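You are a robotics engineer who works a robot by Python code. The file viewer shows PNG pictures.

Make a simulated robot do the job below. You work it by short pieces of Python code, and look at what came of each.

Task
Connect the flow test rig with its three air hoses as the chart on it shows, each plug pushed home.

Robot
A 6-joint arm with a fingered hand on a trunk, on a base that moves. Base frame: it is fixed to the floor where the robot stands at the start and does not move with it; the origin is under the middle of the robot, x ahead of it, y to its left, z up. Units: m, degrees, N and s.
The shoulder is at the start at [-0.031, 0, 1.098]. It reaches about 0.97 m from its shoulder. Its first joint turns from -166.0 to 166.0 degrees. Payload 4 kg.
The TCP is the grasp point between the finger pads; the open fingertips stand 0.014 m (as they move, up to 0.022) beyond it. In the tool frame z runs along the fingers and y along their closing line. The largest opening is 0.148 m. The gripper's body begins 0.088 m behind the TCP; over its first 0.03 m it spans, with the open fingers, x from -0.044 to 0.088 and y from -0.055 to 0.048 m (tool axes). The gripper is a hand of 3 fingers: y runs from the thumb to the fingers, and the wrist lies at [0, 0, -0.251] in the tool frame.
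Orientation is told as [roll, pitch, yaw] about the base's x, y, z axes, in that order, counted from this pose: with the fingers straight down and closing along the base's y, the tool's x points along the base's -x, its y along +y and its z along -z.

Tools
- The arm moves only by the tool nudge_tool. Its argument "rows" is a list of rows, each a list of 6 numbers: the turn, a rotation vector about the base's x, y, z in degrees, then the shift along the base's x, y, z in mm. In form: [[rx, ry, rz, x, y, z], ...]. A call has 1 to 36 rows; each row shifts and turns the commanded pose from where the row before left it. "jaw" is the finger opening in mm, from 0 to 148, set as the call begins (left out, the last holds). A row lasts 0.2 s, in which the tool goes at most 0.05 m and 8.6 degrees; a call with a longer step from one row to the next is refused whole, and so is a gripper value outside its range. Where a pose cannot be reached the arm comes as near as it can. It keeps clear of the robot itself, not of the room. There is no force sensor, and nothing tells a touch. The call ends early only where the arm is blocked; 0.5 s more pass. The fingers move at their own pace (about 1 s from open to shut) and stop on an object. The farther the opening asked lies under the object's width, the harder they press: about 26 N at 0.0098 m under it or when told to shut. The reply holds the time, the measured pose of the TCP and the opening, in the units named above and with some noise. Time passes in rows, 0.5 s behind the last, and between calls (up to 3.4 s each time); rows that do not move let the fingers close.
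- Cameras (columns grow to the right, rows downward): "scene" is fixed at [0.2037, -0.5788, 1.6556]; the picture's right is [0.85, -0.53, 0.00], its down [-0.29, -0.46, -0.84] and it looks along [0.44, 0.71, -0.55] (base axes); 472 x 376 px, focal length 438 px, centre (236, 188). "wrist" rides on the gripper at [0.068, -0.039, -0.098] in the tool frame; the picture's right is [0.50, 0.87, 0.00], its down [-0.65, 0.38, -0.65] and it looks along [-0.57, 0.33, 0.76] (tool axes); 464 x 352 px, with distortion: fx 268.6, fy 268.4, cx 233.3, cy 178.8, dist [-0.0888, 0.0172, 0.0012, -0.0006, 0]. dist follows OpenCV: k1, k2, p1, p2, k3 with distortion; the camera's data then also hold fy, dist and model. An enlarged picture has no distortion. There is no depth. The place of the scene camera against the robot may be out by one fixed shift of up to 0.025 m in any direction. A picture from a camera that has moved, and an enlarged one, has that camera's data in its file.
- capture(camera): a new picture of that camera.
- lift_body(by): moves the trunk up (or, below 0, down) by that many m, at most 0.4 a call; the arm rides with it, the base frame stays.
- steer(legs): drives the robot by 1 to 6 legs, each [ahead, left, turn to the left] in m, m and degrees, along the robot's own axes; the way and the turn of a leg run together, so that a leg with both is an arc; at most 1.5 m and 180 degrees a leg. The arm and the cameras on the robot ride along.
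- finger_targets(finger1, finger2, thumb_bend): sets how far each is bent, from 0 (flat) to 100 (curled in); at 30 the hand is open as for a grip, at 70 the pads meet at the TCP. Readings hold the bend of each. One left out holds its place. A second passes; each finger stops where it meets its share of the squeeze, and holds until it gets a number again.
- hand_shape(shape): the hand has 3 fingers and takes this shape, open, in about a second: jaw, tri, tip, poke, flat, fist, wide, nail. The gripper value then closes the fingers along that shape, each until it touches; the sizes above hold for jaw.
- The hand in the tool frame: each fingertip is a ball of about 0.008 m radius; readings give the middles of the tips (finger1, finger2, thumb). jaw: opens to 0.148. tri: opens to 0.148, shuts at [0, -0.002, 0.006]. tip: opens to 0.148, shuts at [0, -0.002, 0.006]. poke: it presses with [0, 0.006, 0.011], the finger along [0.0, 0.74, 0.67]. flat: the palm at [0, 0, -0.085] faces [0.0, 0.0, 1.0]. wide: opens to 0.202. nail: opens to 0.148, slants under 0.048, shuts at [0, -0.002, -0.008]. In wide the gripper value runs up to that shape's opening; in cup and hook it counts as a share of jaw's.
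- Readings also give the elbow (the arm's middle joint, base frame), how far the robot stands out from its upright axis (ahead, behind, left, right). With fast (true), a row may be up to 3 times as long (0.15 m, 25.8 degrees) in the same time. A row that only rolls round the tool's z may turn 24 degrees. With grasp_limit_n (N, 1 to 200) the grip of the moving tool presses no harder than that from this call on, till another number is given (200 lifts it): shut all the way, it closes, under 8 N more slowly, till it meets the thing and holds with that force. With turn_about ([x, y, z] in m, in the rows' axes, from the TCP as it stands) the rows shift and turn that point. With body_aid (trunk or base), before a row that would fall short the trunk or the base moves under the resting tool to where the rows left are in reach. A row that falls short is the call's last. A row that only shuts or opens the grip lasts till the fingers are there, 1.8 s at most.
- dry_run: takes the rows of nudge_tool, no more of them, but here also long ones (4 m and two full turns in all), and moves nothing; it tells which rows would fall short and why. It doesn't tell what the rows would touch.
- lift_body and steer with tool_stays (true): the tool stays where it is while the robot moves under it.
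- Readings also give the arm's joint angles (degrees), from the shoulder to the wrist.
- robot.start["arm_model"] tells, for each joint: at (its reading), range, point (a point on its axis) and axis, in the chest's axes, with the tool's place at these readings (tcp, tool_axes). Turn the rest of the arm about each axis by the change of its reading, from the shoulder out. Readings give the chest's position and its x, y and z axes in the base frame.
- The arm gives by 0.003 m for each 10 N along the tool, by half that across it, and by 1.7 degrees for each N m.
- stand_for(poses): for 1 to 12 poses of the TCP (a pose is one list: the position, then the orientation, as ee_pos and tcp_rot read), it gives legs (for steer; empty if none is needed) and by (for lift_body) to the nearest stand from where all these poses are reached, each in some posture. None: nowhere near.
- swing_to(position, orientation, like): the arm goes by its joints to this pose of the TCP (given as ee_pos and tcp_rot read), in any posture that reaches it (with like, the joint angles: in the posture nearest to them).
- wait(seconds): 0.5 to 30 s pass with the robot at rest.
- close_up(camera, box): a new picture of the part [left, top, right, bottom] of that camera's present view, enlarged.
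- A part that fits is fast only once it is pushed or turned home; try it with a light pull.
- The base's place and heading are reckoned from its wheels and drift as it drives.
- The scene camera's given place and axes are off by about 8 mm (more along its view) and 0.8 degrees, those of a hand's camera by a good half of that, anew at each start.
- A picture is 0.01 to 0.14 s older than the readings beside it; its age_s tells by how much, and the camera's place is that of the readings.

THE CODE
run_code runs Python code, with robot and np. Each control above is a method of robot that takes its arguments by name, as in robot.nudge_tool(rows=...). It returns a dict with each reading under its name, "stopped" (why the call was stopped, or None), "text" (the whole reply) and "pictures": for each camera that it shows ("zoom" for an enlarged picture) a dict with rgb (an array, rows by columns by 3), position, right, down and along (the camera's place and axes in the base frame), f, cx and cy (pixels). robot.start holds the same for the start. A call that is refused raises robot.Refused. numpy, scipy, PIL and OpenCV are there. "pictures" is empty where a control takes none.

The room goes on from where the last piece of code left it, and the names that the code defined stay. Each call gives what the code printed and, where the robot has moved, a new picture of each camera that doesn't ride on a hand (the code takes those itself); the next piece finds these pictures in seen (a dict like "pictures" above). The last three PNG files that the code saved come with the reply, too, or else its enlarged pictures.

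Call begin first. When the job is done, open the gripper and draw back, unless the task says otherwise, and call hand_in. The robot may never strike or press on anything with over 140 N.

Request:
begin()

```text
The code runs in /workdir/runs/start0.
time: 0.0
ee_pos: [0.3128, -0.1486, 1.3111]
tcp_rot: [0.0, 0.0, 0.0]
gripper_width: 0.1478
shape: jaw
bend: [30.0, 30.0, 30.0]
fingertips: [[0.0712, 0.0408, 0.006], [-0.071, 0.0411, 0.0059], [-0.0006, -0.0825, 0.0056]]
joint angles: [29.0, -8.1, 0.0, 81.4, 4.3, 98.8, -118.0]
elbow: [0.0123, 0.007, 1.4712]
trunk travel left (down, up): [-0.25, 0.067]
robot x, y, heading: [0.001, 0.0011, -0.4]
stands out: [0.395, 0.293, 0.343, 0.26]
chest position: [-0.0617, -0.0012, 1.1037]
chest axes: [[0.988, 0.0, -0.1542], [0.0, 1.0, 0.0], [0.1542, 0.0, 0.988]]
at 0 s; pictures: scene
```

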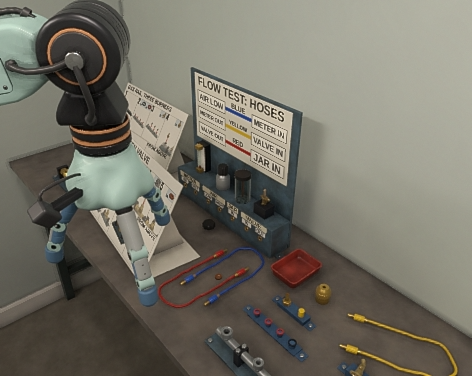

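```python
print(robot.start.keys())
print(robot.start['text'])
print(robot.start['arm_model'])
from PIL import Image
def sv(p,name,scale=1):
    im=Image.fromarray(np.asarray(p['rgb']).astype('uint8'))
    if scale!=1: im=im.resize((int(im.width*scale),int(im.height*scale)),Image.LANCZOS)
    im.save(name)
r=robot.close_up(camera='scene',box=[170,60,310,200]); sv(r['pictures']['zoom'],'a.png')
print({k:v for k,v in r['pictures']['zoom'].items() if k!='rgb'}, r['pictures']['zoom']['rgb'].shape)
r=robot.close_up(camera='scene',box=[170,140,300,260]); sv(r['pictures']['zoom'],'b.png')
r=robot.capture(camera='wrist'); sv(r['pictures']['wrist'],'c.png',2)
print({k:v for k,v in r['pictures']['wrist'].items() if k!='rgb'})
```

```text
dict_keys(['stopped', 'text', 'time', 'ee_pos', 'tcp_rot', 'gripper_width', 'shape', 'bend', 'fingertips', 'joint angles', 'elbow', 'trunk travel left (down, up)', 'robot x, y, heading', 'stands out', 'chest position', 'chest axes', 'pictures', 'arm_model'])
time: 0.0
ee_pos: [0.3128, -0.1486, 1.3111]
tcp_rot: [0.0, 0.0, 0.0]
gripper_width: 0.1478
shape: jaw
bend: [30.0, 30.0, 30.0]
fingertips: [[0.0712, 0.0408, 0.006], [-0.071, 0.0411, 0.0059], [-0.0006, -0.0825, 0.0056]]
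joint angles: [29.0, -8.1, 0.0, 81.4, 4.3, 98.8, -118.0]
elbow: [0.0123, 0.007, 1.4712]
trunk travel left (down, up): [-0.25, 0.067]
robot x, y, heading: [0.001, 0.0011, -0.4]
stands out: [0.395, 0.293, 0.343, 0.26]
chest position: [-0.0617, -0.0012, 1.1037]
chest axes: [[0.988, 0.0, -0.1542], [0.0, 1.0, 0.0], [0.1542, 0.0, 0.988]]
{'at': [28.99, -8.05, 0.0, 81.42, 4.35, 98.8, -118.04], 'range': [[-164.0, 164.0], [-84.0, 118.0], [0.0, 0.0], [2.0, 147.0], [-164.0, 164.0], [-115.0, 115.0], [-172.0, 172.0]], 'point': [[0.03, 0.0, -0.1675], [0.03, 0.0, 0.0], [0.0162, 0.0076, 0.1112], [0.0171, 0.0072, 0.376], [0.1002, -0.0389, 0.4441], [0.2972, -0.148, 0.5114], [0.308, -0.148, 0.4422]], 'axis': [[0.0, 0.0, -1.0], [0.4846, 0.8747, 0.0], [0.0, 0.0, 0.0], [0.4846, 0.8747, 0.0], [0.8381, -0.4644, 0.2862], [0.4643, 0.8827, 0.0727], [0.1548, -0.0001, -0.9879]], 'slides': [False, False, False, False, False, False, False], 'tcp': [0.336, -0.1481, 0.2637], 'tool_axes': [[-0.9879, -0.0001, -0.1548], [-0.0001, 1.0, -0.0001], [0.1548, -0.0001, -0.9879]]}
{'position': array([ 0.2037, -0.5788,  1.6556]), 'right': array([ 0.8493, -0.5279,  0.    ]), 'down': array([-0.288 , -0.4633, -0.8381]), 'along': array([ 0.4425,  0.7118, -0.5455]), 'f': 1176.6, 'cx': 225.3, 'cy': 343.8, 'age_s': 0.043} (376, 472, 3)
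{'position': array([ 0.2439, -0.188 ,  1.4092]), 'right': array([-0.4999,  0.8661, -0.0012]), 'down': array([0.6542, 0.3786, 0.6548]), 'along': array([ 0.5676,  0.3265, -0.7558]), 'f': 268.6, 'cx': 233.3, 'cy': 178.8, 'fy': 268.4, 'dist': array([-0.0888,  0.0172,  0.0012, -0.0006,  0.    ]), 'model': 'radial', 'age_s': 0.048}
at 0 s; pictures: a.png, b.png, c.png
```

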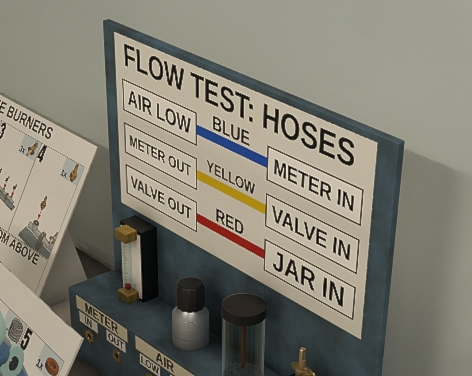

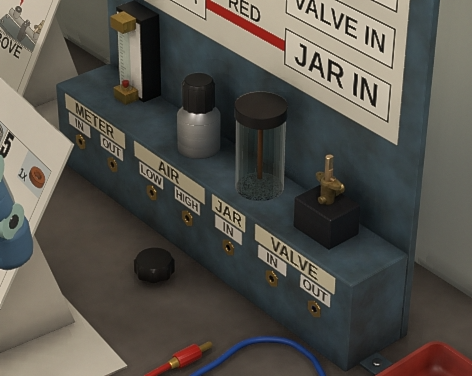

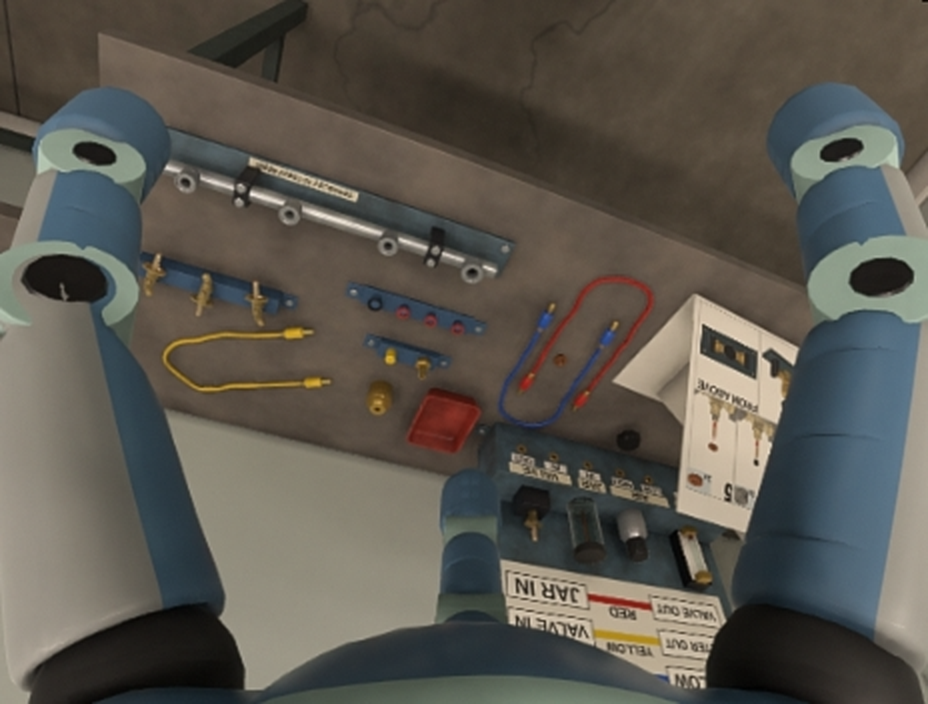

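```python
import cv2
from scipy.spatial.transform import Rotation as Rot
def ray(p,u,v):
    if 'dist' in p and p.get('dist') is not None:
        K=np.array([[p['f'],0,p['cx']],[0,p.get('fy',p['f']),p['cy']],[0,0,1]])
        x,y=cv2.undistortPoints(np.array([[[u,v]]],float),K,np.array(p['dist'],float))[0,0]
    else:
        x=(u-p['cx'])/p['f'];y=(v-p['cy'])/p['f']
    d=x*np.array(p['right'])+y*np.array(p['down'])+np.array(p['along'])
    return np.array(p['position']),d/np.linalg.norm(d)
def proj(p,X):
    d=np.array(X)-np.array(p['position'])
    c=np.array([d@p['right'],d@p['down'],d@p['along']])
    if 'dist' in p and p.get('dist') is not None:
        K=np.array([[p['f'],0,p['cx']],[0,p.get('fy',p['f']),p['cy']],[0,0,1]])
        return cv2.projectPoints(c[None],np.zeros(3),np.zeros(3),K,np.array(p['dist'],float))[0][0,0]
    return np.array([p['cx']+p['f']*c[0]/c[2],p['cy']+p['f']*c[1]/c[2]])
def tri(obs):
    A=np.zeros((3,3));b=np.zeros(3);rs=[]
    for p,u,v in obs:
        o,d=ray(p,u,v);M=np.eye(3)-np.outer(d,d);A+=M;b+=M@o;rs.append((o,M))
    X=np.linalg.solve(A,b)
    return X,[float(np.linalg.norm(M@(X-o))) for o,M in rs]
def onz(p,u,v,z):
    o,d=ray(p,u,v);return o+d*(z-o[2])/d[2]
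np.set_printoptions(precision=4,suppress=True)
W0=r['pictures']['wrist']
S0=robot.capture(camera='scene')['pictures']['scene']
sv(S0,'a.png',2)
Z1=robot.close_up(camera='scene',box=[150,225,280,325])['pictures']['zoom'];sv(Z1,'b.png',2)
Z2=robot.close_up(camera='wrist',box=[230,120,350,240])['pictures']['zoom'];sv(Z2,'c.png',2)
```

```text
at 0 s; pictures: a.png, b.png, c.png
```

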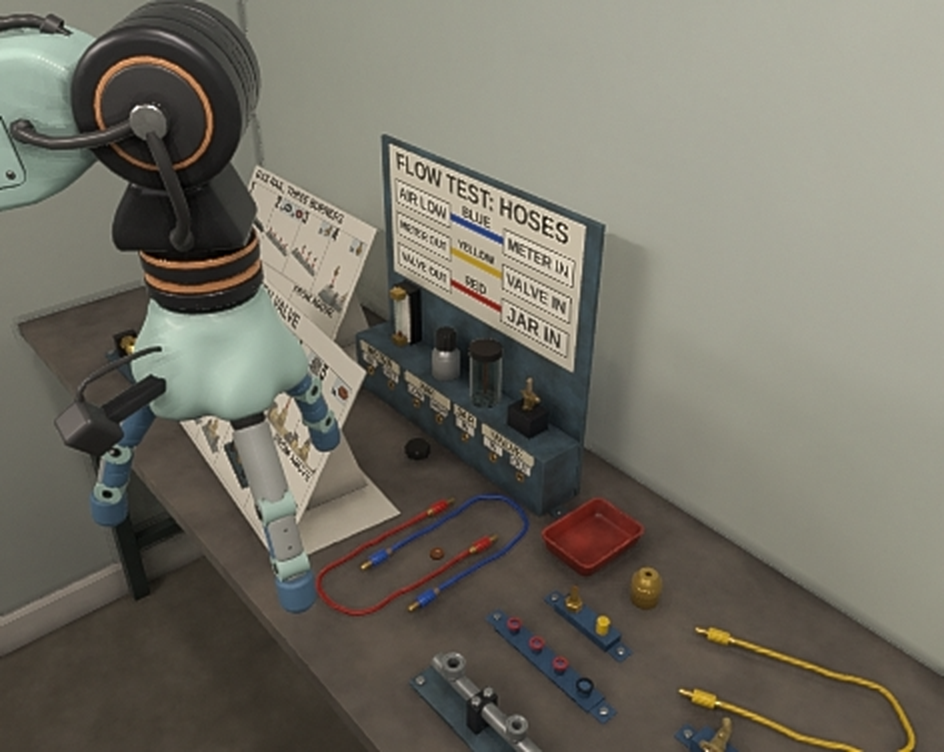

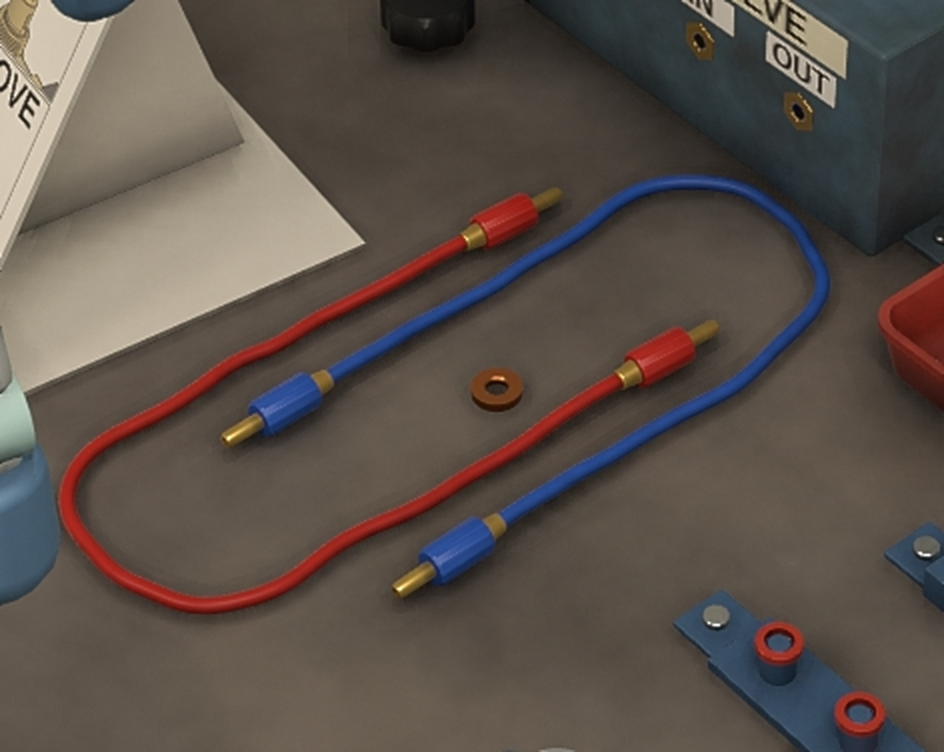

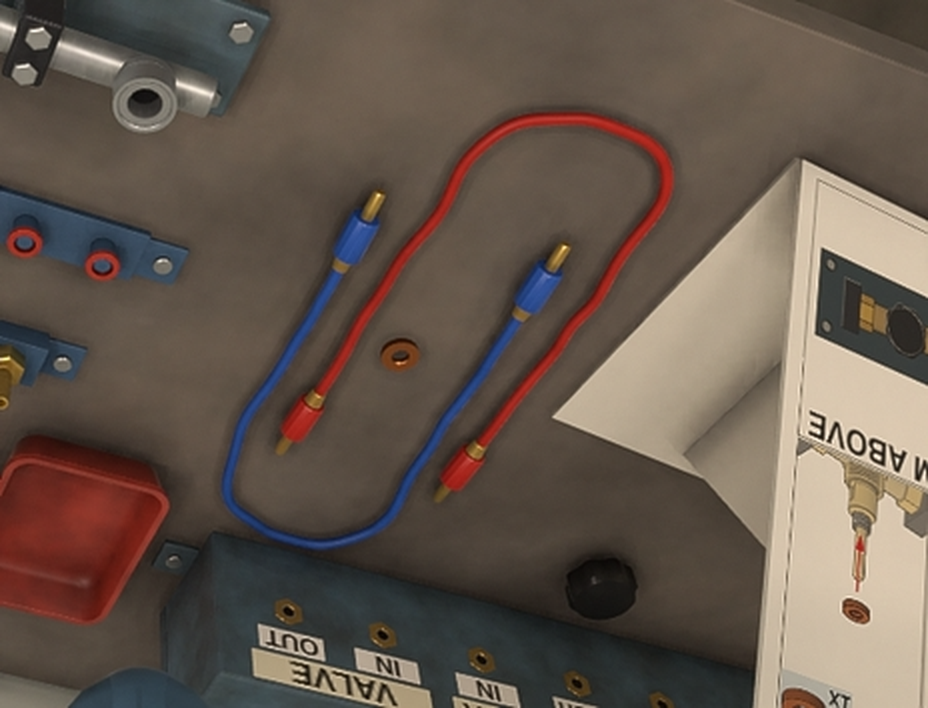

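```python
pairs={
'washer':((497,386),(400,354)),
'redL tip':((560,193),(439,500)),
'redL back':((466,241),(480,447)),
'redR tip':((716,326),(281,452)),
'redR back':((620,378),(317,395)),
'blueL tip':((226,440),(566,246)),
'blueL back':((330,378),(519,319)),
'blueR tip':((398,591),(379,194)),
'blueR back':((502,522),(339,271)),
'valve out':((798,111),(288,611)),
'valve in':((700,41),(382,635)),
'card corner':((365,243),(553,416)),
'bolt':((716,617),(163,266)),
'rigcorner':((873,254),(213,533)),
'peg':((779,642),(102,266)),
}
for k,(a,b) in pairs.items():
    X,e=tri([(Z1,a[0]/2,a[1]/2),(Z2,b[0]/2,b[1]/2)]);print(k,X,np.round(e,4))
```

```text
washer [0.6333 0.2003 0.7915] [0.006 0.006]
redL tip [0.7097 0.2827 0.7937] [0.0069 0.0069]
redL back [0.6597 0.2715 0.7999] [0.0071 0.0071]
redR tip [0.7218 0.1834 0.7939] [0.0073 0.0073]
redR back [0.6713 0.1723 0.801 ] [0.0072 0.0072]
blueL tip [0.5341 0.2295 0.7909] [0.0066 0.0066]
blueL back [0.5818 0.2379 0.7921] [0.007 0.007]
blueR tip [0.554  0.1303 0.7917] [0.0071 0.0071]
blueR back [0.6016 0.1396 0.7922] [0.0075 0.0075]
valve out [0.7869 0.2263 0.8428] [0.0067 0.0067]
valve in [0.7769 0.2834 0.844 ] [0.0065 0.0065]
card corner [0.628  0.2987 0.7916] [0.006 0.006]
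bolt [0.6439 0.0623 0.7909] [0.0075 0.0075]
rigcorner [0.7992 0.1872 0.7913] [0.0072 0.0072]
peg [0.6483 0.03   0.8068] [0.0076 0.0076]
at 0 s; pictures: none, as the robot has not moved
```

```python
zt=0.79
for n,(u,v) in {'edge1':(100,35),'edge2':(500,172),'edge3':(790,285),'card front R':(697,294),'card back R':(612,381),'yel1':(310,332),'yel2':(327,382),'yelbend':(165,350),'knob':(628,440),'wall':(170,410),'wall2':(440,470)}.items():
    print('W',n,onz(W0,u/2,v/2,zt))
for n,(u,v) in {'edge1':(18,325),'edge2':(365,750),'card front R':(275,560),'card back R':(400,514),'knob':(417,452),'yel1':(684,692),'yel2':(698,630),'tray':(592,550),'wall':(600,455),'wall2':(940,680)}.items():
    print('S',n,onz(S0,u/2,v/2,zt))
print(tri([(S0,365/2,371/2),(W0,678/2,500/2)]))
Z3=robot.close_up(camera='scene',box=[80,70,240,290])['pictures']['zoom'];sv(Z3,'b.png',2)
print(robot.stand_for(poses=[[0.70,0.56,0.845,0,-40,10],[0.77,0.22,0.845,0,-40,10],[0.57,0.13,0.8,0,-40,190]]))
```

```text
W edge1 [ 0.5121 -0.4787  0.79  ]
W edge2 [ 0.4369 -0.0318  0.79  ]
W edge3 [0.3634 0.4056 0.79  ]
W card front R [0.444  0.3005 0.79  ]
W card back R [0.6354 0.305  0.79  ]
W yel1 [ 0.7812 -0.1456  0.79  ]
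W yel2 [ 0.8652 -0.0878  0.79  ]
W yelbend [ 0.9289 -0.3327  0.79  ]
W knob [0.733  0.4249 0.79  ]
W wall [ 1.0666 -0.3018  0.79  ]
W wall2 [0.975  0.1756 0.79  ]
S edge1 [0.2372 1.1853 0.79  ]
S edge2 [ 0.4106 -0.0244  0.79  ]
S card front R [0.4329 0.3008 0.79  ]
S card back R [0.6219 0.2928 0.79  ]
S knob [0.7137 0.408  0.79  ]
S yel1 [ 0.7593 -0.153   0.79  ]
S yel2 [ 0.8383 -0.0943  0.79  ]
S tray [0.8136 0.0869 0.79  ]
S wall [0.9572 0.2476 0.79  ]
S wall2 [ 1.0278 -0.3003  0.79  ]
(array([0.5917, 0.3089, 1.039 ]), [0.00032350602688148216, 0.0003235060268815778])
{'stopped': None, 'text': 'legs: [[0.225, 0.075, 0.0]]\nby: 0.0', 'legs': [[0.225, 0.075, 0.0]], 'by': 0.0, 'pictures': {}}
at 0 s; pictures: scene, b.png
```

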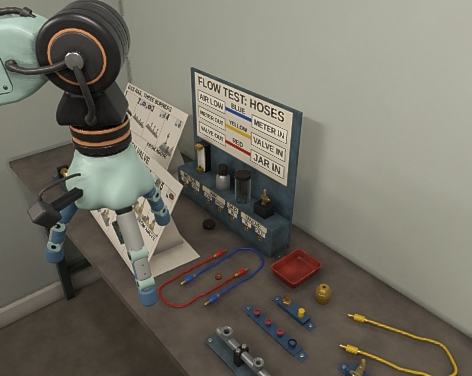

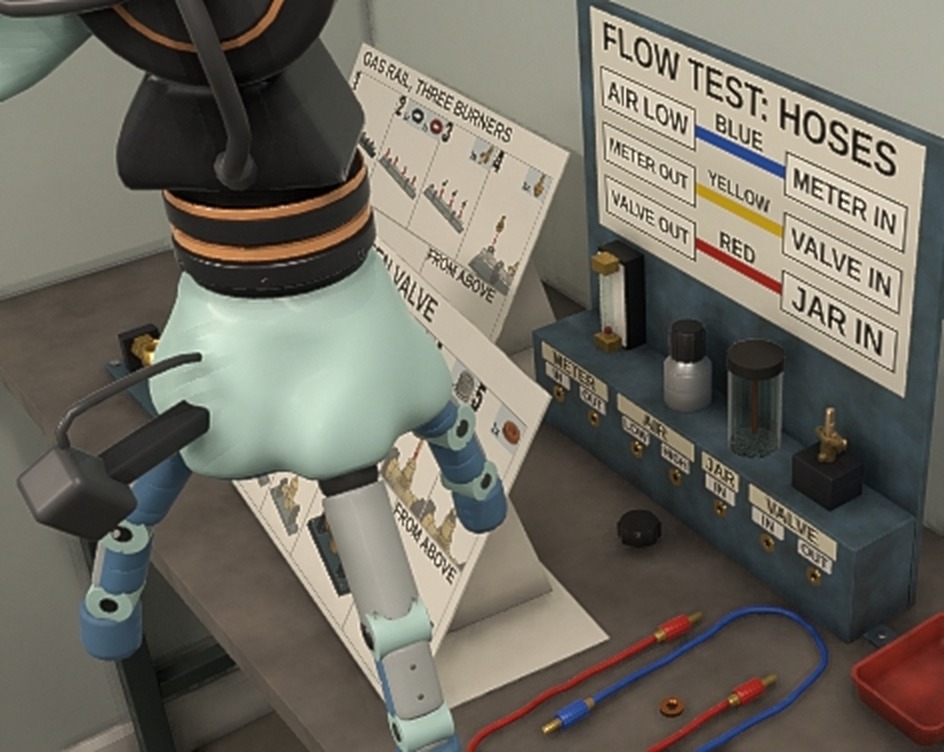

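```python
R0=np.diag([-1.,1,-1])
def RM(rpy): return Rot.from_euler('xyz',rpy,degrees=True).as_matrix()@R0
def RPY(R): return Rot.from_matrix(R@R0.T).as_euler('xyz',degrees=True)
last=robot.start
def upd(r):
    global last
    if 'ee_pos' in r: last=r
    if r.get('stopped'): print('STOPPED',r['stopped'])
    return r
def pose(): return np.array(last['ee_pos'],float),RM(last['tcp_rot'])
def mkrows(p0,Ra,p1,Rb,step=0.03,astep=6):
    rv=Rot.from_matrix(Rb@Ra.T).as_rotvec(degrees=True);d=np.array(p1)-p0
    n=int(max(1,np.ceil(np.linalg.norm(d)/step),np.ceil(np.linalg.norm(rv)/astep)))
    return [list(map(float,np.r_[rv/n,d*1000/n]))]*n
def st():
    print('pos',last['ee_pos'],'rot',last['tcp_rot'],'w',last['gripper_width'],'j',last['joint angles'],'elb',last['elbow'],'t',last['time'])
def go(p=None,R=None,step=0.03,astep=6,**kw):
    p0,Ra=pose()
    if p is None:p=p0
    if R is None:R=Ra
    R=np.array(R,float)
    if R.shape==(3,):R=RM(R)
    rows=mkrows(p0,Ra,p,R,step,astep)
    for i in range(0,len(rows),36):
        r=upd(robot.nudge_tool(rows=rows[i:i+36],**kw))
        if r.get('stopped'):break
    return r
def cap(c='wrist'):
    r=robot.capture(camera=c);p=r['pictures'][c]
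    p['ee']=(last['ee_pos'],last['tcp_rot']);return p
def zoom(c,box):
    p=robot.close_up(camera=c,box=[float(b) for b in box])['pictures']['zoom'];p['ee']=(last['ee_pos'],last['tcp_rot']);return p
r=go([0.5,0.15,1.25],[0,0,0]);print(r['text']);print(r.keys())
W1=cap();sv(W1,'a.png',2)
```

```text
time: 2.9
ee_pos: [0.4995, 0.1504, 1.2511]
tcp_rot: [-0.1, 0.0, 0.0]
gripper_width: 0.1478
shape: jaw
bend: [30.0, 30.0, 30.0]
fingertips: [[0.0712, 0.0408, 0.006], [-0.071, 0.0411, 0.0059], [-0.0006, -0.0825, 0.0056]]
joint angles: [-18.1, 21.0, 0.0, 50.9, -2.9, 99.8, -72.6]
elbow: [0.1799, 0.0536, 1.4035]
joints allow a turn about the tool's z of: [240.0, -100.0]
trunk travel left (down, up): [-0.25, 0.067]
robot x, y, heading: [0.001, 0.0011, -0.4]
stands out: [0.582, 0.293, 0.343, 0.26]
chest position: [-0.0617, -0.0012, 1.1037]
chest axes: [[0.9881, 0.0, -0.1541], [0.0, 1.0, 0.0], [0.1541, 0.0, 0.9881]]
dict_keys(['stopped', 'text', 'time', 'ee_pos', 'tcp_rot', 'gripper_width', 'shape', 'bend', 'fingertips', 'joint angles', 'elbow', "joints allow a turn about the tool's z of", 'trunk travel left (down, up)', 'robot x, y, heading', 'stands out', 'chest position', 'chest axes', 'pictures'])
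at 3 s; pictures: scene, a.png
```

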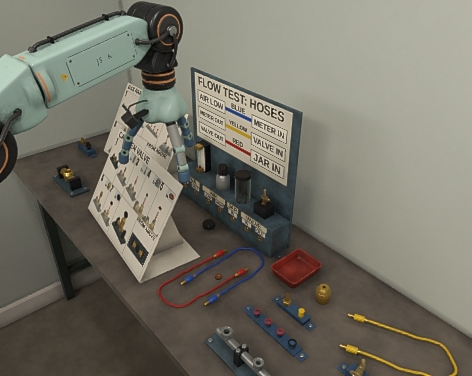

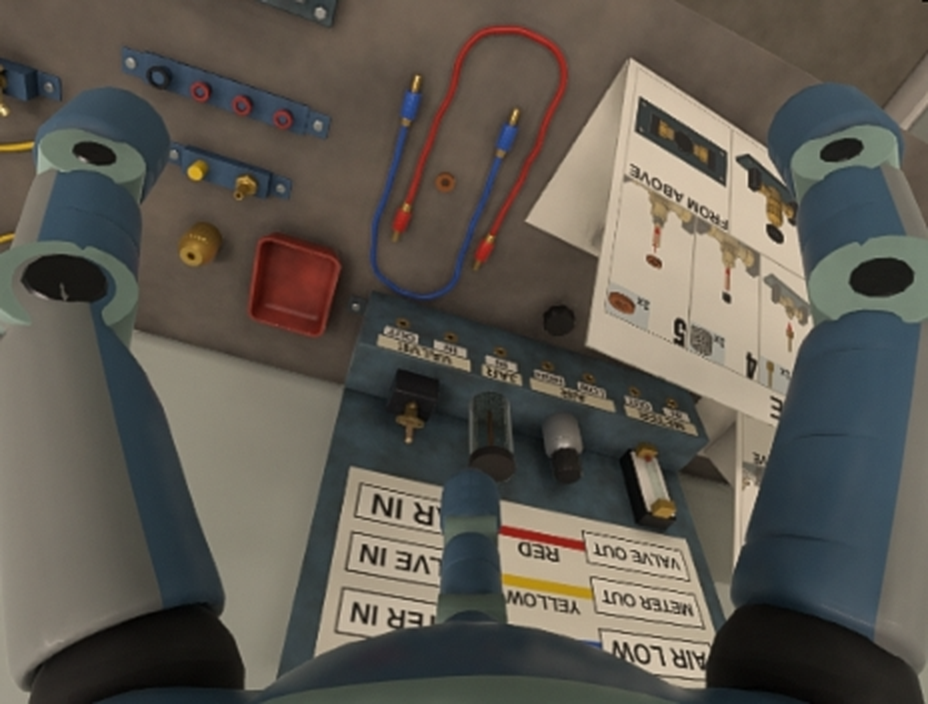

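```python
S1=cap('scene')
Zs=zoom('scene',[70,60,250,290]);sv(Zs,'a.png',2)
r=go([0.60,0.38,1.27],[0,0,0]);st()
W2=cap();sv(W2,'b.png',2)
r=go([0.60,0.38,1.27],[0,0,50]);st()
W3=cap();sv(W3,'c.png',2)
```

```text
pos [0.5289, 0.2183, 1.2556] rot [0.3, -0.4, 0.1] w 0.1478 j [-23.9, 39.1, 0.0, 17.6, -3.8, 114.7, -67.9] elb [0.2469, 0.1052, 1.325] t 4.1
pos [0.5281, 0.2202, 1.2545] rot [0.3, -0.3, 0.5] w 0.1478 j [-24.1, 40.2, 0.0, 15.4, -3.9, 115.8, -68.3] elb [0.2533, 0.1109, 1.3178] t 4.9
at 5 s; pictures: scene, a.png, b.png, c.png
```

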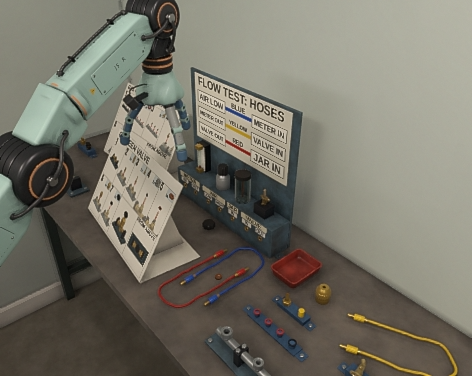

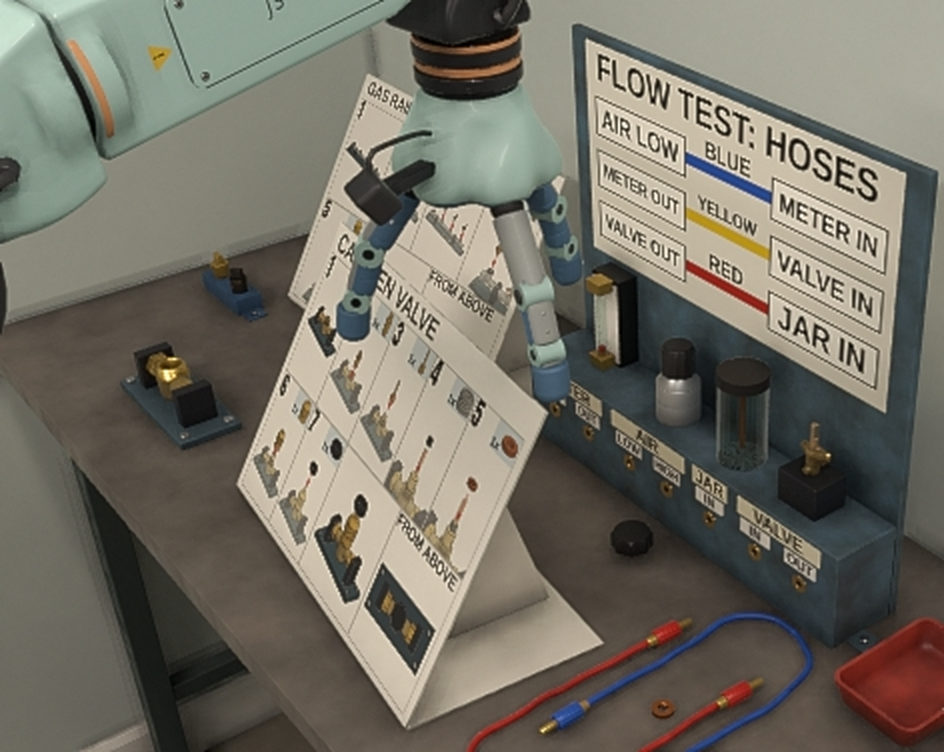

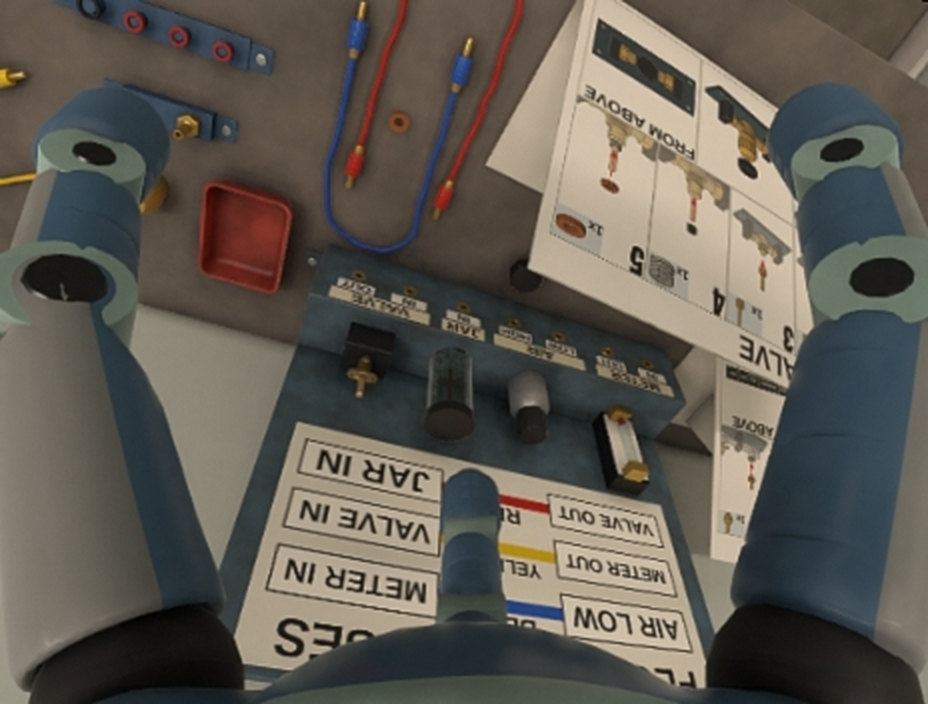

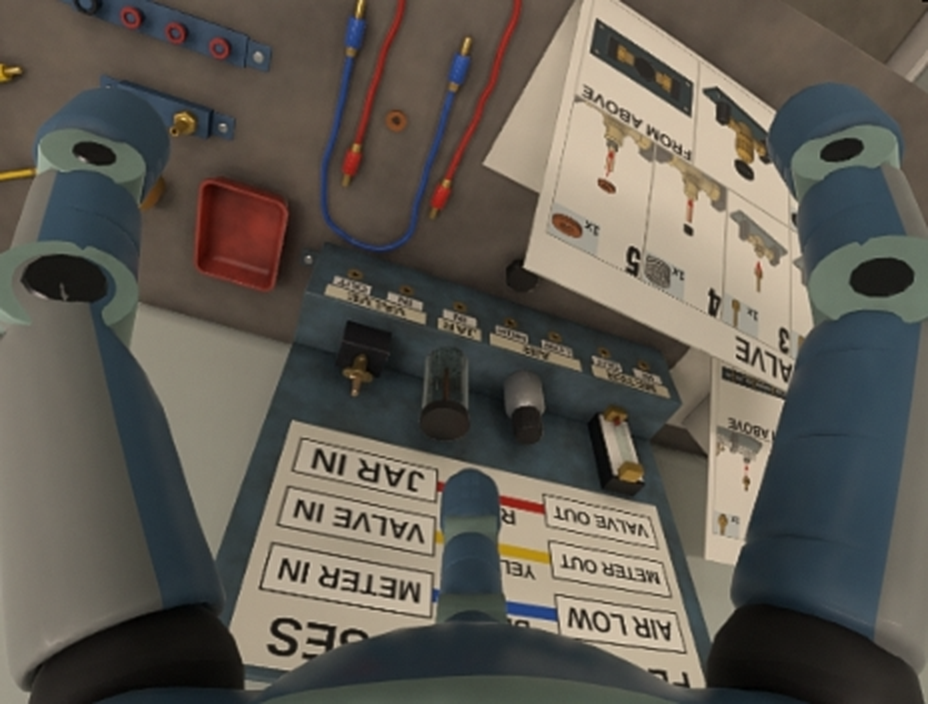

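```python
print(r['text'])
def T(*obs): 
    X,e=tri([(p,u/2,v/2) for p,u,v in obs]);return X,np.round(e,4)
print('card topR',T((W0,678,500),(W1,586,346),(W2,528,270)),T((Zs,547,410),(W1,586,346),(W2,528,270)))
print('card frontR',T((W0,697,294),(W1,631,58)),T((Zs,407,727),(W1,631,58)))
print('card backR',T((W0,612,381),(W1,526,220),(W2,486,166)))
print('valve out',T((W0,522,449),(W1,402,323),(W2,359,275)))
print('washer',T((W0,560,360),(W1,445,182),(W2,399,122)))
print('meter in',T((Zs,556,408),(W1,671,403),(W2,648,364)))
print('meter out',T((Zs,588,432),(W1,634,392),(W2,608,352)))
print('air low',T((Zs,629,462),(W1,589,378),(W2,559,337)))
print('card2 topR',T((Zs,565,178),(W2,711,557)))
for n,(u,v) in {'card frontL':(236,485),'card frontR':(407,727),'card backR':(603,642),'edge':(0,345),'edge2':(265,715)}.items(): print(n,onz(Zs,u/2,v/2,0.79))
# rig top on plane
def onplane(p,u,v,P,n):
    o,d=ray(p,u,v);return o+d*((np.array(P)-o)@n)/(d@n)
n=np.array([np.cos(np.radians(10)),np.sin(np.radians(10)),0])
print('chart corner',T((Zs,886,412),(W1,351,467),(W2,297,422)))
```

```text
time: 4.9
ee_pos: [0.5281, 0.2202, 1.2545]
tcp_rot: [0.3, -0.3, 0.5]
gripper_width: 0.1478
shape: jaw
bend: [30.0, 30.0, 30.0]
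fingertips: [[0.0712, 0.0408, 0.006], [-0.071, 0.0411, 0.0059], [-0.0006, -0.0825, 0.0056]]
joint angles: [-24.1, 40.2, 0.0, 15.4, -3.9, 115.8, -68.3]
elbow: [0.2533, 0.1109, 1.3178]
out of reach, approached as far as the arm can: row 1 (row 1: joint 5 at its end (1 is at the shoulder); short by 0.018 m and 5.0 degrees)
joints allow a turn about the tool's z of: [240.0, -100.0]
trunk travel left (down, up): [-0.25, 0.067]
robot x, y, heading: [0.001, 0.0011, -0.4]
stands out: [0.61, 0.293, 0.343, 0.26]
chest position: [-0.0618, -0.0013, 1.1036]
chest axes: [[0.9881, 0.0, -0.1541], [0.0, 1.0, 0.0001], [0.1541, -0.0001, 0.9881]]
card topR (array([0.6084, 0.3194, 1.0306]), array([0.008 , 0.0035, 0.0054])) (array([0.6029, 0.3129, 1.0397]), array([0.0087, 0.0038, 0.0051]))
card frontR (array([0.4432, 0.2967, 0.7943]), array([0.0008, 0.0008])) (array([0.4422, 0.3039, 0.7739]), array([0.0022, 0.0022]))
card backR (array([0.6396, 0.3081, 0.7851]), array([0.0013, 0.0015, 0.0024]))
valve out (array([0.8015, 0.2367, 0.8399]), array([0.0023, 0.0012, 0.0015]))
washer (array([0.6434, 0.2059, 0.7891]), array([0.0017, 0.0006, 0.0016]))
meter in (array([0.7527, 0.6345, 0.8146]), array([0.0064, 0.0036, 0.0029]))
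meter out (array([0.7593, 0.5685, 0.8194]), array([0.0081, 0.004 , 0.0042]))
air low (array([0.7696, 0.4965, 0.8203]), array([0.0088, 0.0037, 0.0051]))
card2 topR (array([0.8115, 0.7085, 1.0464]), array([0.006, 0.006]))
card frontL [0.414  0.7082 0.79  ]
card frontR [0.4358 0.2887 0.79  ]
card backR [0.6235 0.2952 0.79  ]
edge [0.2557 1.1459 0.79  ]
edge2 [0.3396 0.3649 0.79  ]
chart corner (array([0.8805, 0.2299, 0.9955]), array([0.0117, 0.0053, 0.0065]))
at 5 s; pictures: none, as the robot has not moved
```

```python
def upd(r):
    global last
    if 'ee_pos' in r: last=r
    if r.get('stopped'): print('STOPPED',r['stopped'])
    for l in r['text'].split('\n'):
        if l.split(':')[0] not in r and not l.startswith('pictures'): print('NOTE',l)
    return r
def jaw(w,n=1,**kw): return upd(robot.nudge_tool(rows=[[0]*6]*n,jaw=w,**kw))
def zoomat(c,X,half,p=None):
    p=p or cap(c);u,v=proj(p,X);H,Wd=p['rgb'].shape[:2];hw=half*Wd/H
    u=min(max(u,hw),Wd-hw);v=min(max(v,half),H-half)
    return zoom(c,[u-hw,v-half,u+hw,v+half])
def mont(ps,name,cols=2,scale=1):
    ims=[np.asarray(p['rgb'] if isinstance(p,dict) else p).astype('uint8') for p in ps]
    h=max(i.shape[0] for i in ims);w=max(i.shape[1] for i in ims);rows=(len(ims)+cols-1)//cols
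    M=np.zeros((h*rows,w*cols,3),'uint8')
    for k,i in enumerate(ims):M[k//cols*h:k//cols*h+i.shape[0],k%cols*w:k%cols*w+i.shape[1]]=i
    sv({'rgb':M},name,scale)
go([0.42,-0.15,1.28],[0,0,0]);st()
ps=[];ws=[]
for sh in ['jaw','tri','tip','nail']:
    upd(robot.hand_shape(shape=sh))
    for w in [60,30,15]:
        r=jaw(w);print(sh,w,r['gripper_width'],r['bend'],r['fingertips'])
    ps.append(zoomat('scene',pose()[0]+[0,0,0.05],75));ws.append(cap())
mont(ps,'a.png');mont(ws,'b.png')
```

```text
pos [0.4193, -0.1501, 1.2786] rot [0.2, -0.3, 0.1] w 0.1478 j [21.9, 7.1, 0.0, 67.3, 3.7, 97.2, -111.2] elb [0.1021, -0.0313, 1.4509] t 8.0
jaw 60 0.0605 [54.0, 54.0, 53.0] [[0.032, 0.0191, 0.0058], [-0.0325, 0.0192, 0.006], [-0.0004, -0.0384, 0.0056]]
jaw 30 0.028 [63.0, 63.0, 62.0] [[0.0182, 0.01, 0.0054], [-0.0175, 0.0104, 0.0055], [0.0001, -0.0218, 0.0054]]
jaw 15 0.015 [69.0, 69.0, 66.0] [[0.0096, 0.0061, 0.0039], [-0.0104, 0.0049, 0.0044], [0.0004, -0.0129, 0.0055]]
tri 60 0.0579 [54.0, 54.0, 54.0] [[0.032, 0.0179, 0.0058], [-0.0313, 0.0175, 0.0064], [-0.0001, -0.0374, 0.0062]]
tri 30 0.0293 [63.0, 63.0, 62.0] [[0.0189, 0.0109, 0.006], [-0.0197, 0.0119, 0.0058], [-0.0004, -0.0223, 0.0059]]
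tri 15 0.0151 [72.0, 72.0, 67.0] [[0.0058, 0.0028, 0.0019], [-0.0058, 0.0028, 0.0013], [0.0003, -0.0086, 0.0023]]
tip 60 0.058 [54.0, 54.0, 54.0] [[0.0319, 0.0188, 0.0059], [-0.0322, 0.0193, 0.0061], [-0.0005, -0.038, 0.0064]]
tip 30 0.0289 [64.0, 64.0, 62.0] [[0.0177, 0.0106, 0.0046], [-0.0171, 0.01, 0.0041], [-0.0006, -0.0209, 0.0051]]
tip 15 0.0144 [67.0, 67.0, 66.0] [[0.0123, 0.007, 0.0046], [-0.0119, 0.0074, 0.0043], [-0.0001, -0.0155, 0.0041]]
nail 60 0.057 [56.0, 56.0, 47.0] [[0.0324, 0.0181, -0.0012], [-0.0324, 0.0179, -0.0012], [0.0004, -0.0378, -0.0006]]
nail 30 0.0299 [67.0, 67.0, 55.0] [[0.0204, 0.0122, -0.0077], [-0.0192, 0.0109, -0.0074], [-0.0002, -0.0235, -0.008]]
nail 15 0.0144 [72.0, 72.0, 60.0] [[0.0132, 0.0066, -0.0079], [-0.0131, 0.0074, -0.0079], [0.0003, -0.0148, -0.0098]]
at 31 s; pictures: scene, a.png, b.png
```

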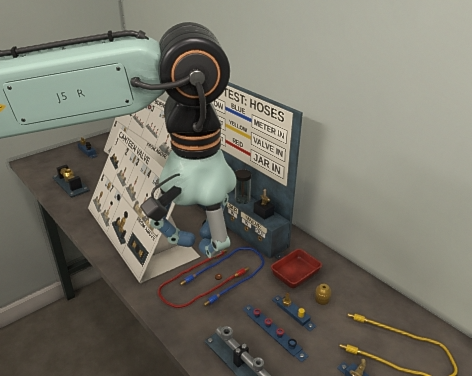

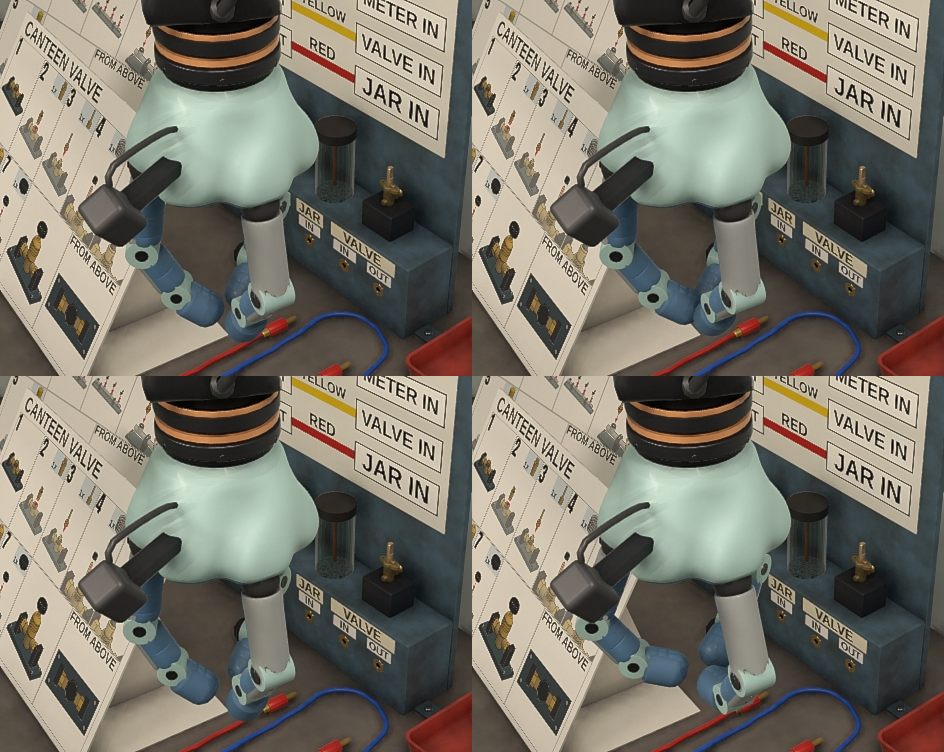

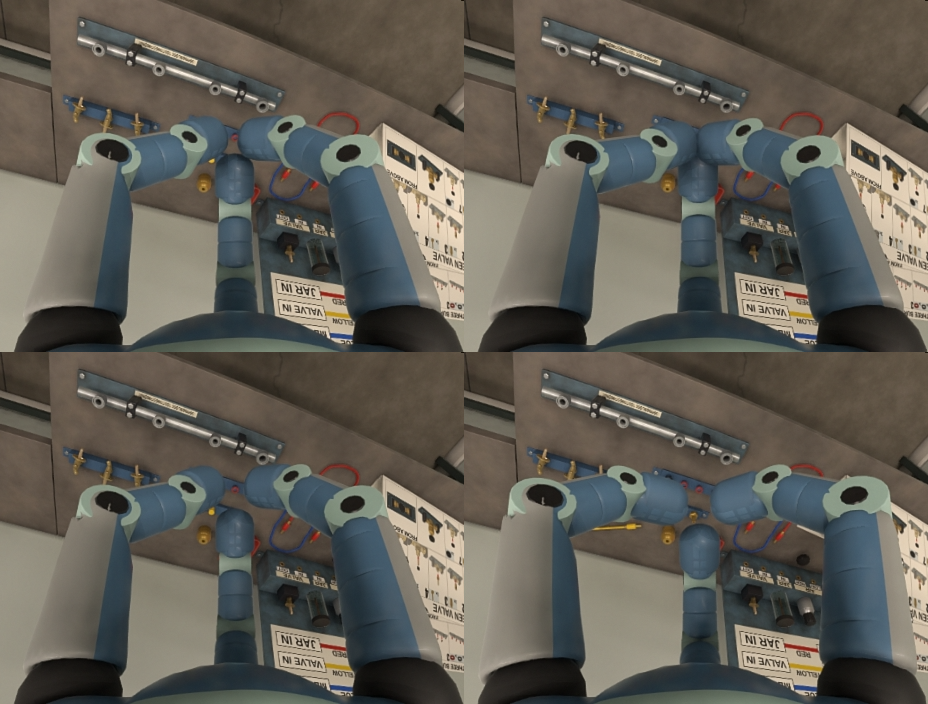

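```python
upd(robot.hand_shape(shape='jaw'))
CAL=[]
for p,rpy in [([0.50,0.05,1.15],[0,0,30]),([0.50,0.05,1.15],[0,0,-30]),([0.52,0.08,1.12],[0,0,-90]),([0.50,0.05,1.12],[0,0,-150]),([0.42,0.0,1.15],[0,0,-210])]:
    go(p,rpy);st();CAL.append(cap())
mont(CAL[:4],'a.png');sv(CAL[4],'b.png',2)
```

```text
pos [0.5011, 0.0502, 1.1518] rot [-0.3, -0.1, 30.0] w 0.1469 j [-6.1, 15.1, 0.0, 76.1, -1.2, 79.7, -113.8] elb [0.1523, 0.0133, 1.4234] t 34.5
pos [0.4997, 0.049, 1.1492] rot [-0.1, 0.0, -30.1] w 0.1469 j [-5.9, 15.0, 0.0, 76.7, -0.9, 79.7, -53.8] elb [0.1523, 0.0133, 1.4234] t 37.1
pos [0.5209, 0.0799, 1.1205] rot [-0.1, 0.1, -89.9] w 0.1469 j [-9.1, 19.6, 0.0, 74.4, -1.4, 77.4, 9.2] elb [0.1775, 0.0254, 1.4088] t 39.4
pos [0.4982, 0.0493, 1.1211] rot [0.1, 0.0, -150.1] w 0.1469 j [-6.0, 15.3, 0.0, 80.8, -0.9, 75.0, 66.2] elb [0.1568, 0.0141, 1.4262] t 42.1
pos [0.4222, 0.0028, 1.1494] rot [0.1, 0.1, 150.1] w 0.1469 j [-0.4, 2.2, 0.0, 94.9, -0.2, 74.0, 120.2] elb [0.0798, -0.0014, 1.4588] t 44.5
at 44 s; pictures: scene, a.png, b.png
```

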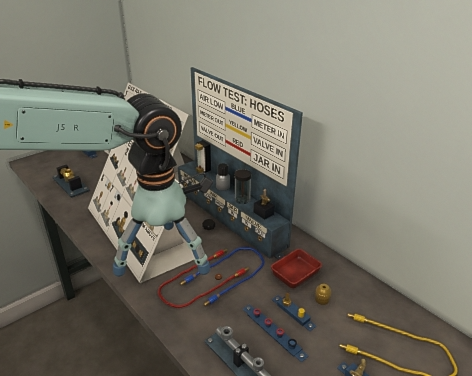

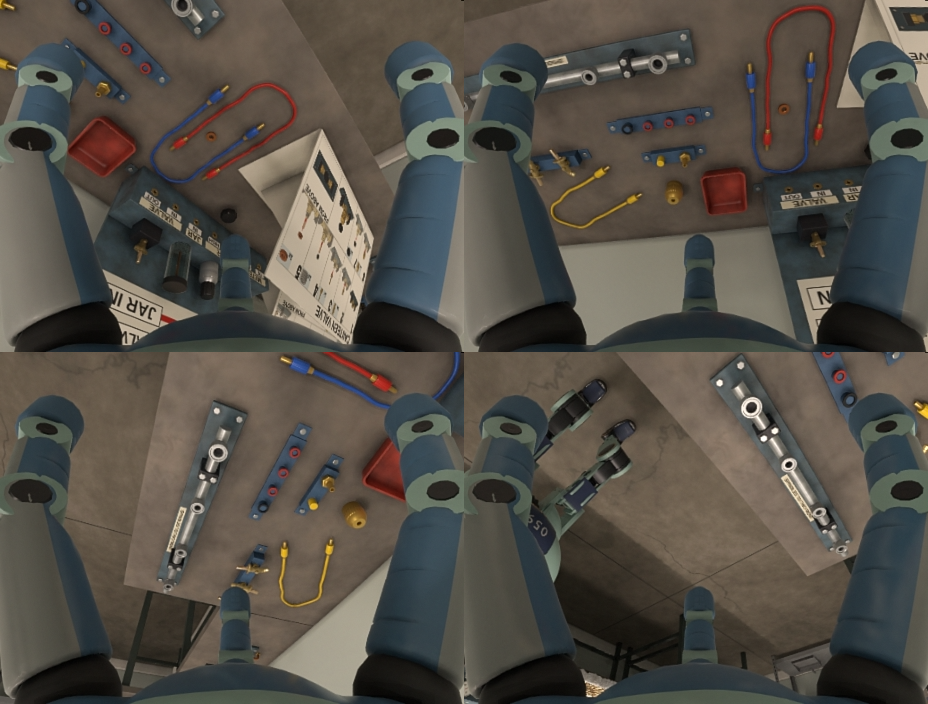

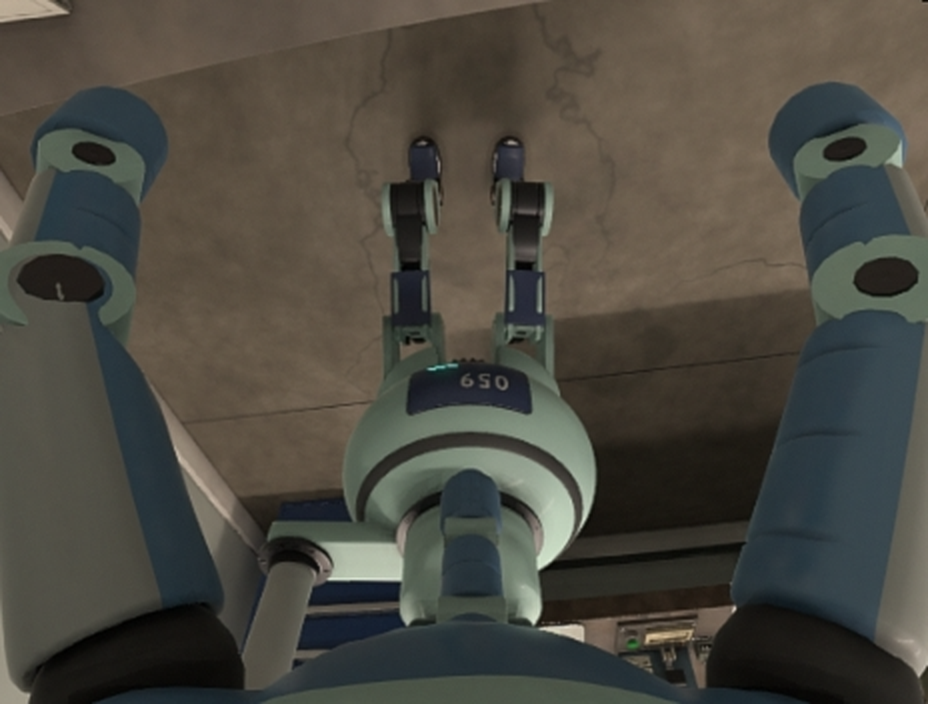

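```python
c3,c4=CAL[3],CAL[4]
print('toe R',tri([(c4,510/2,140/2),(c3,633-464,424-352)]))
print('knee R',tri([(c4,526/2,186/2),(c3,616-464,450-352)]))
print('059',tri([(c4,485/2,382/2),(c3,545-464,527-352)]))
go([0.36,0.0,1.25],[0,0,-120]);go([0.30,0.0,1.25],[0,0,0]);st();print(last['stands out'])
```

```text
toe R (array([ 0.0478, -0.1108, -0.1001]), [0.003925222065051164, 0.003925222065051132])
knee R (array([ 0.0364, -0.1179,  0.1816]), [0.015736652669818253, 0.01573665266981817])
059 (array([ 0.0893, -0.0231,  0.8071]), [0.004362205999195071, 0.004362205999195093])
pos [0.3017, -0.0019, 1.2503] rot [-0.6, -0.2, 0.3] w 0.1469 j [-0.2, -17.1, 0.0, 100.3, -0.5, 87.7, -90.0] elb [-0.0486, 0.0019, 1.473] t 52.7
[0.383, 0.293, 0.343, 0.26]
at 53 s; pictures: scene
```

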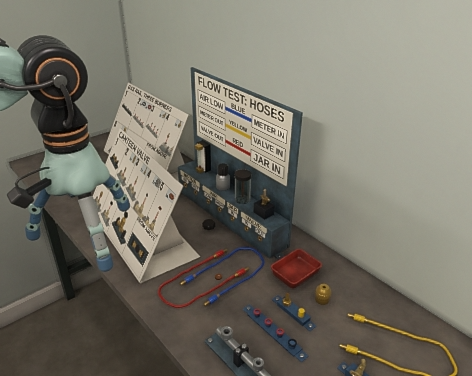

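```python
r=upd(robot.steer(legs=[[0.0,0.2,0],[0.17,0,0],[0,0,10]]));print(r['text'])
W=cap();sv(W,'a.png',2)
```

```text
time: 56.9
ee_pos: [0.4662, 0.2485, 1.2498]
tcp_rot: [-0.3, -0.2, 9.9]
gripper_width: 0.1469
shape: jaw
bend: [30.0, 30.0, 30.0]
fingertips: [[0.0715, 0.0408, 0.0056], [-0.0711, 0.0407, 0.0054], [0.0, -0.0823, 0.0065]]
joint angles: [0.0, -17.1, 0.0, 100.2, -0.3, 87.9, -90.0]
elbow: [0.1238, 0.1906, 1.4721]
trunk travel left (down, up): [-0.25, 0.067]
robot x, y, heading: [0.172, 0.1977, 9.6]
stands out: [0.383, 0.293, 0.343, 0.26]
chest position: [0.1117, 0.189, 1.103]
chest axes: [[0.9737, 0.1677, -0.1544], [-0.1698, 0.9855, -0.0001], [0.1522, 0.0263, 0.988]]
at 57 s; pictures: scene, a.png
```

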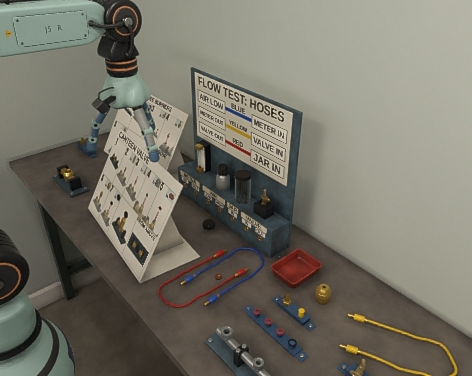

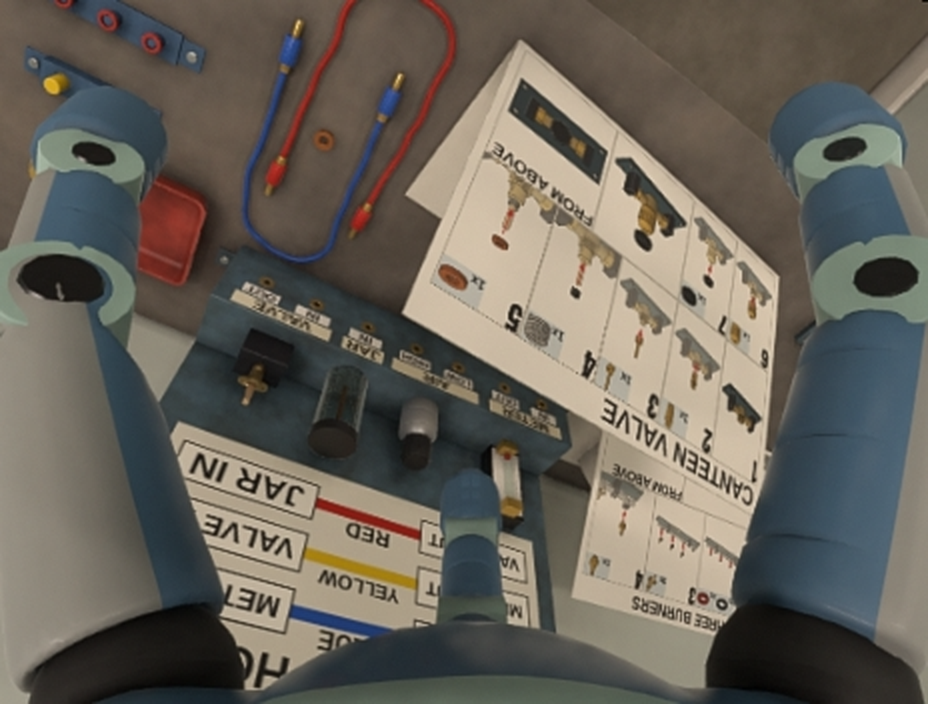

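```python
import time
def tiles():
    return [zoom('wrist',b) for b in ([60,0,260,152],[200,0,400,152],[60,140,260,292],[200,140,400,292])]
V=[]
def view(p,rpy):
    go(p,rpy);upd(robot.wait(seconds=0.5));st()
    f=cap();V.append({'full':f,'tiles':tiles(),'ee':f['ee']})
t0=time.time()
view([0.55,0.35,1.20],[0,0,-20])
view([0.64,0.45,1.18],[0,0,-30])
view([0.66,0.40,1.18],[0,10,30])
view([0.66,0.25,1.16],[0,0,60])
view([0.64,0.12,1.08],[0,0,45])
view([0.66,0.12,0.98],[0,0,20])
view([0.60,0.14,0.98],[0,-15,0])
view([0.56,0.16,1.0],[0,10,-30])
print(time.time()-t0)
mont([v['full'] for v in V[:4]],'a.png');mont([v['full'] for v in V[4:]],'b.png')
```

```text
pos [0.5515, 0.3508, 1.1997] rot [0.3, -0.2, -20.0] w 0.1469 j [-12.8, -0.4, 0.0, 90.1, -2.0, 81.4, -47.3] elb [0.2299, 0.2179, 1.4634] t 58.9
pos [0.6395, 0.449, 1.1807] rot [-0.2, 0.2, -29.9] w 0.1469 j [-19.2, 20.8, 0.0, 63.1, -2.8, 88.0, -31.3] elb [0.3349, 0.283, 1.4046] t 60.8
pos [0.6602, 0.4004, 1.179] rot [-0.1, 9.9, 29.9] w 0.1469 j [-13.8, 29.1, 0.0, 49.4, -3.3, 102.7, -96.7] elb [0.3804, 0.2876, 1.3716] t 63.8
pos [0.6604, 0.2504, 1.1591] rot [0.2, 0.3, 60.1] w 0.1469 j [4.1, 13.4, 0.0, 77.3, 0.6, 80.7, -144.4] elb [0.3148, 0.2146, 1.4311] t 66.0
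pos [0.6395, 0.1199, 1.0802] rot [-0.1, -0.3, 44.9] w 0.1469 j [19.9, 13.0, 0.0, 92.0, 3.6, 66.4, -146.4] elb [0.3121, 0.1831, 1.4323] t 68.1
pos [0.661, 0.1198, 0.9791] rot [-0.1, 0.3, 19.8] w 0.1469 j [18.7, 22.2, 0.0, 94.9, 3.1, 54.7, -120.3] elb [0.3626, 0.177, 1.3999] t 70.0
pos [0.5979, 0.1386, 0.9823] rot [-0.1, -15.3, 0.1] w 0.1469 j [18.9, 6.4, 0.0, 122.1, 10.7, 28.4, -107.4] elb [0.2732, 0.1922, 1.449] t 72.0
pos [0.5615, 0.1606, 1.0009] rot [0.0, 10.1, -30.0] w 0.1469 j [17.6, 12.7, 0.0, 107.8, 7.3, 60.7, -72.0] elb [0.3115, 0.1862, 1.4329] t 74.2
47.350404262542725
at 74 s; pictures: scene, a.png, b.png
```

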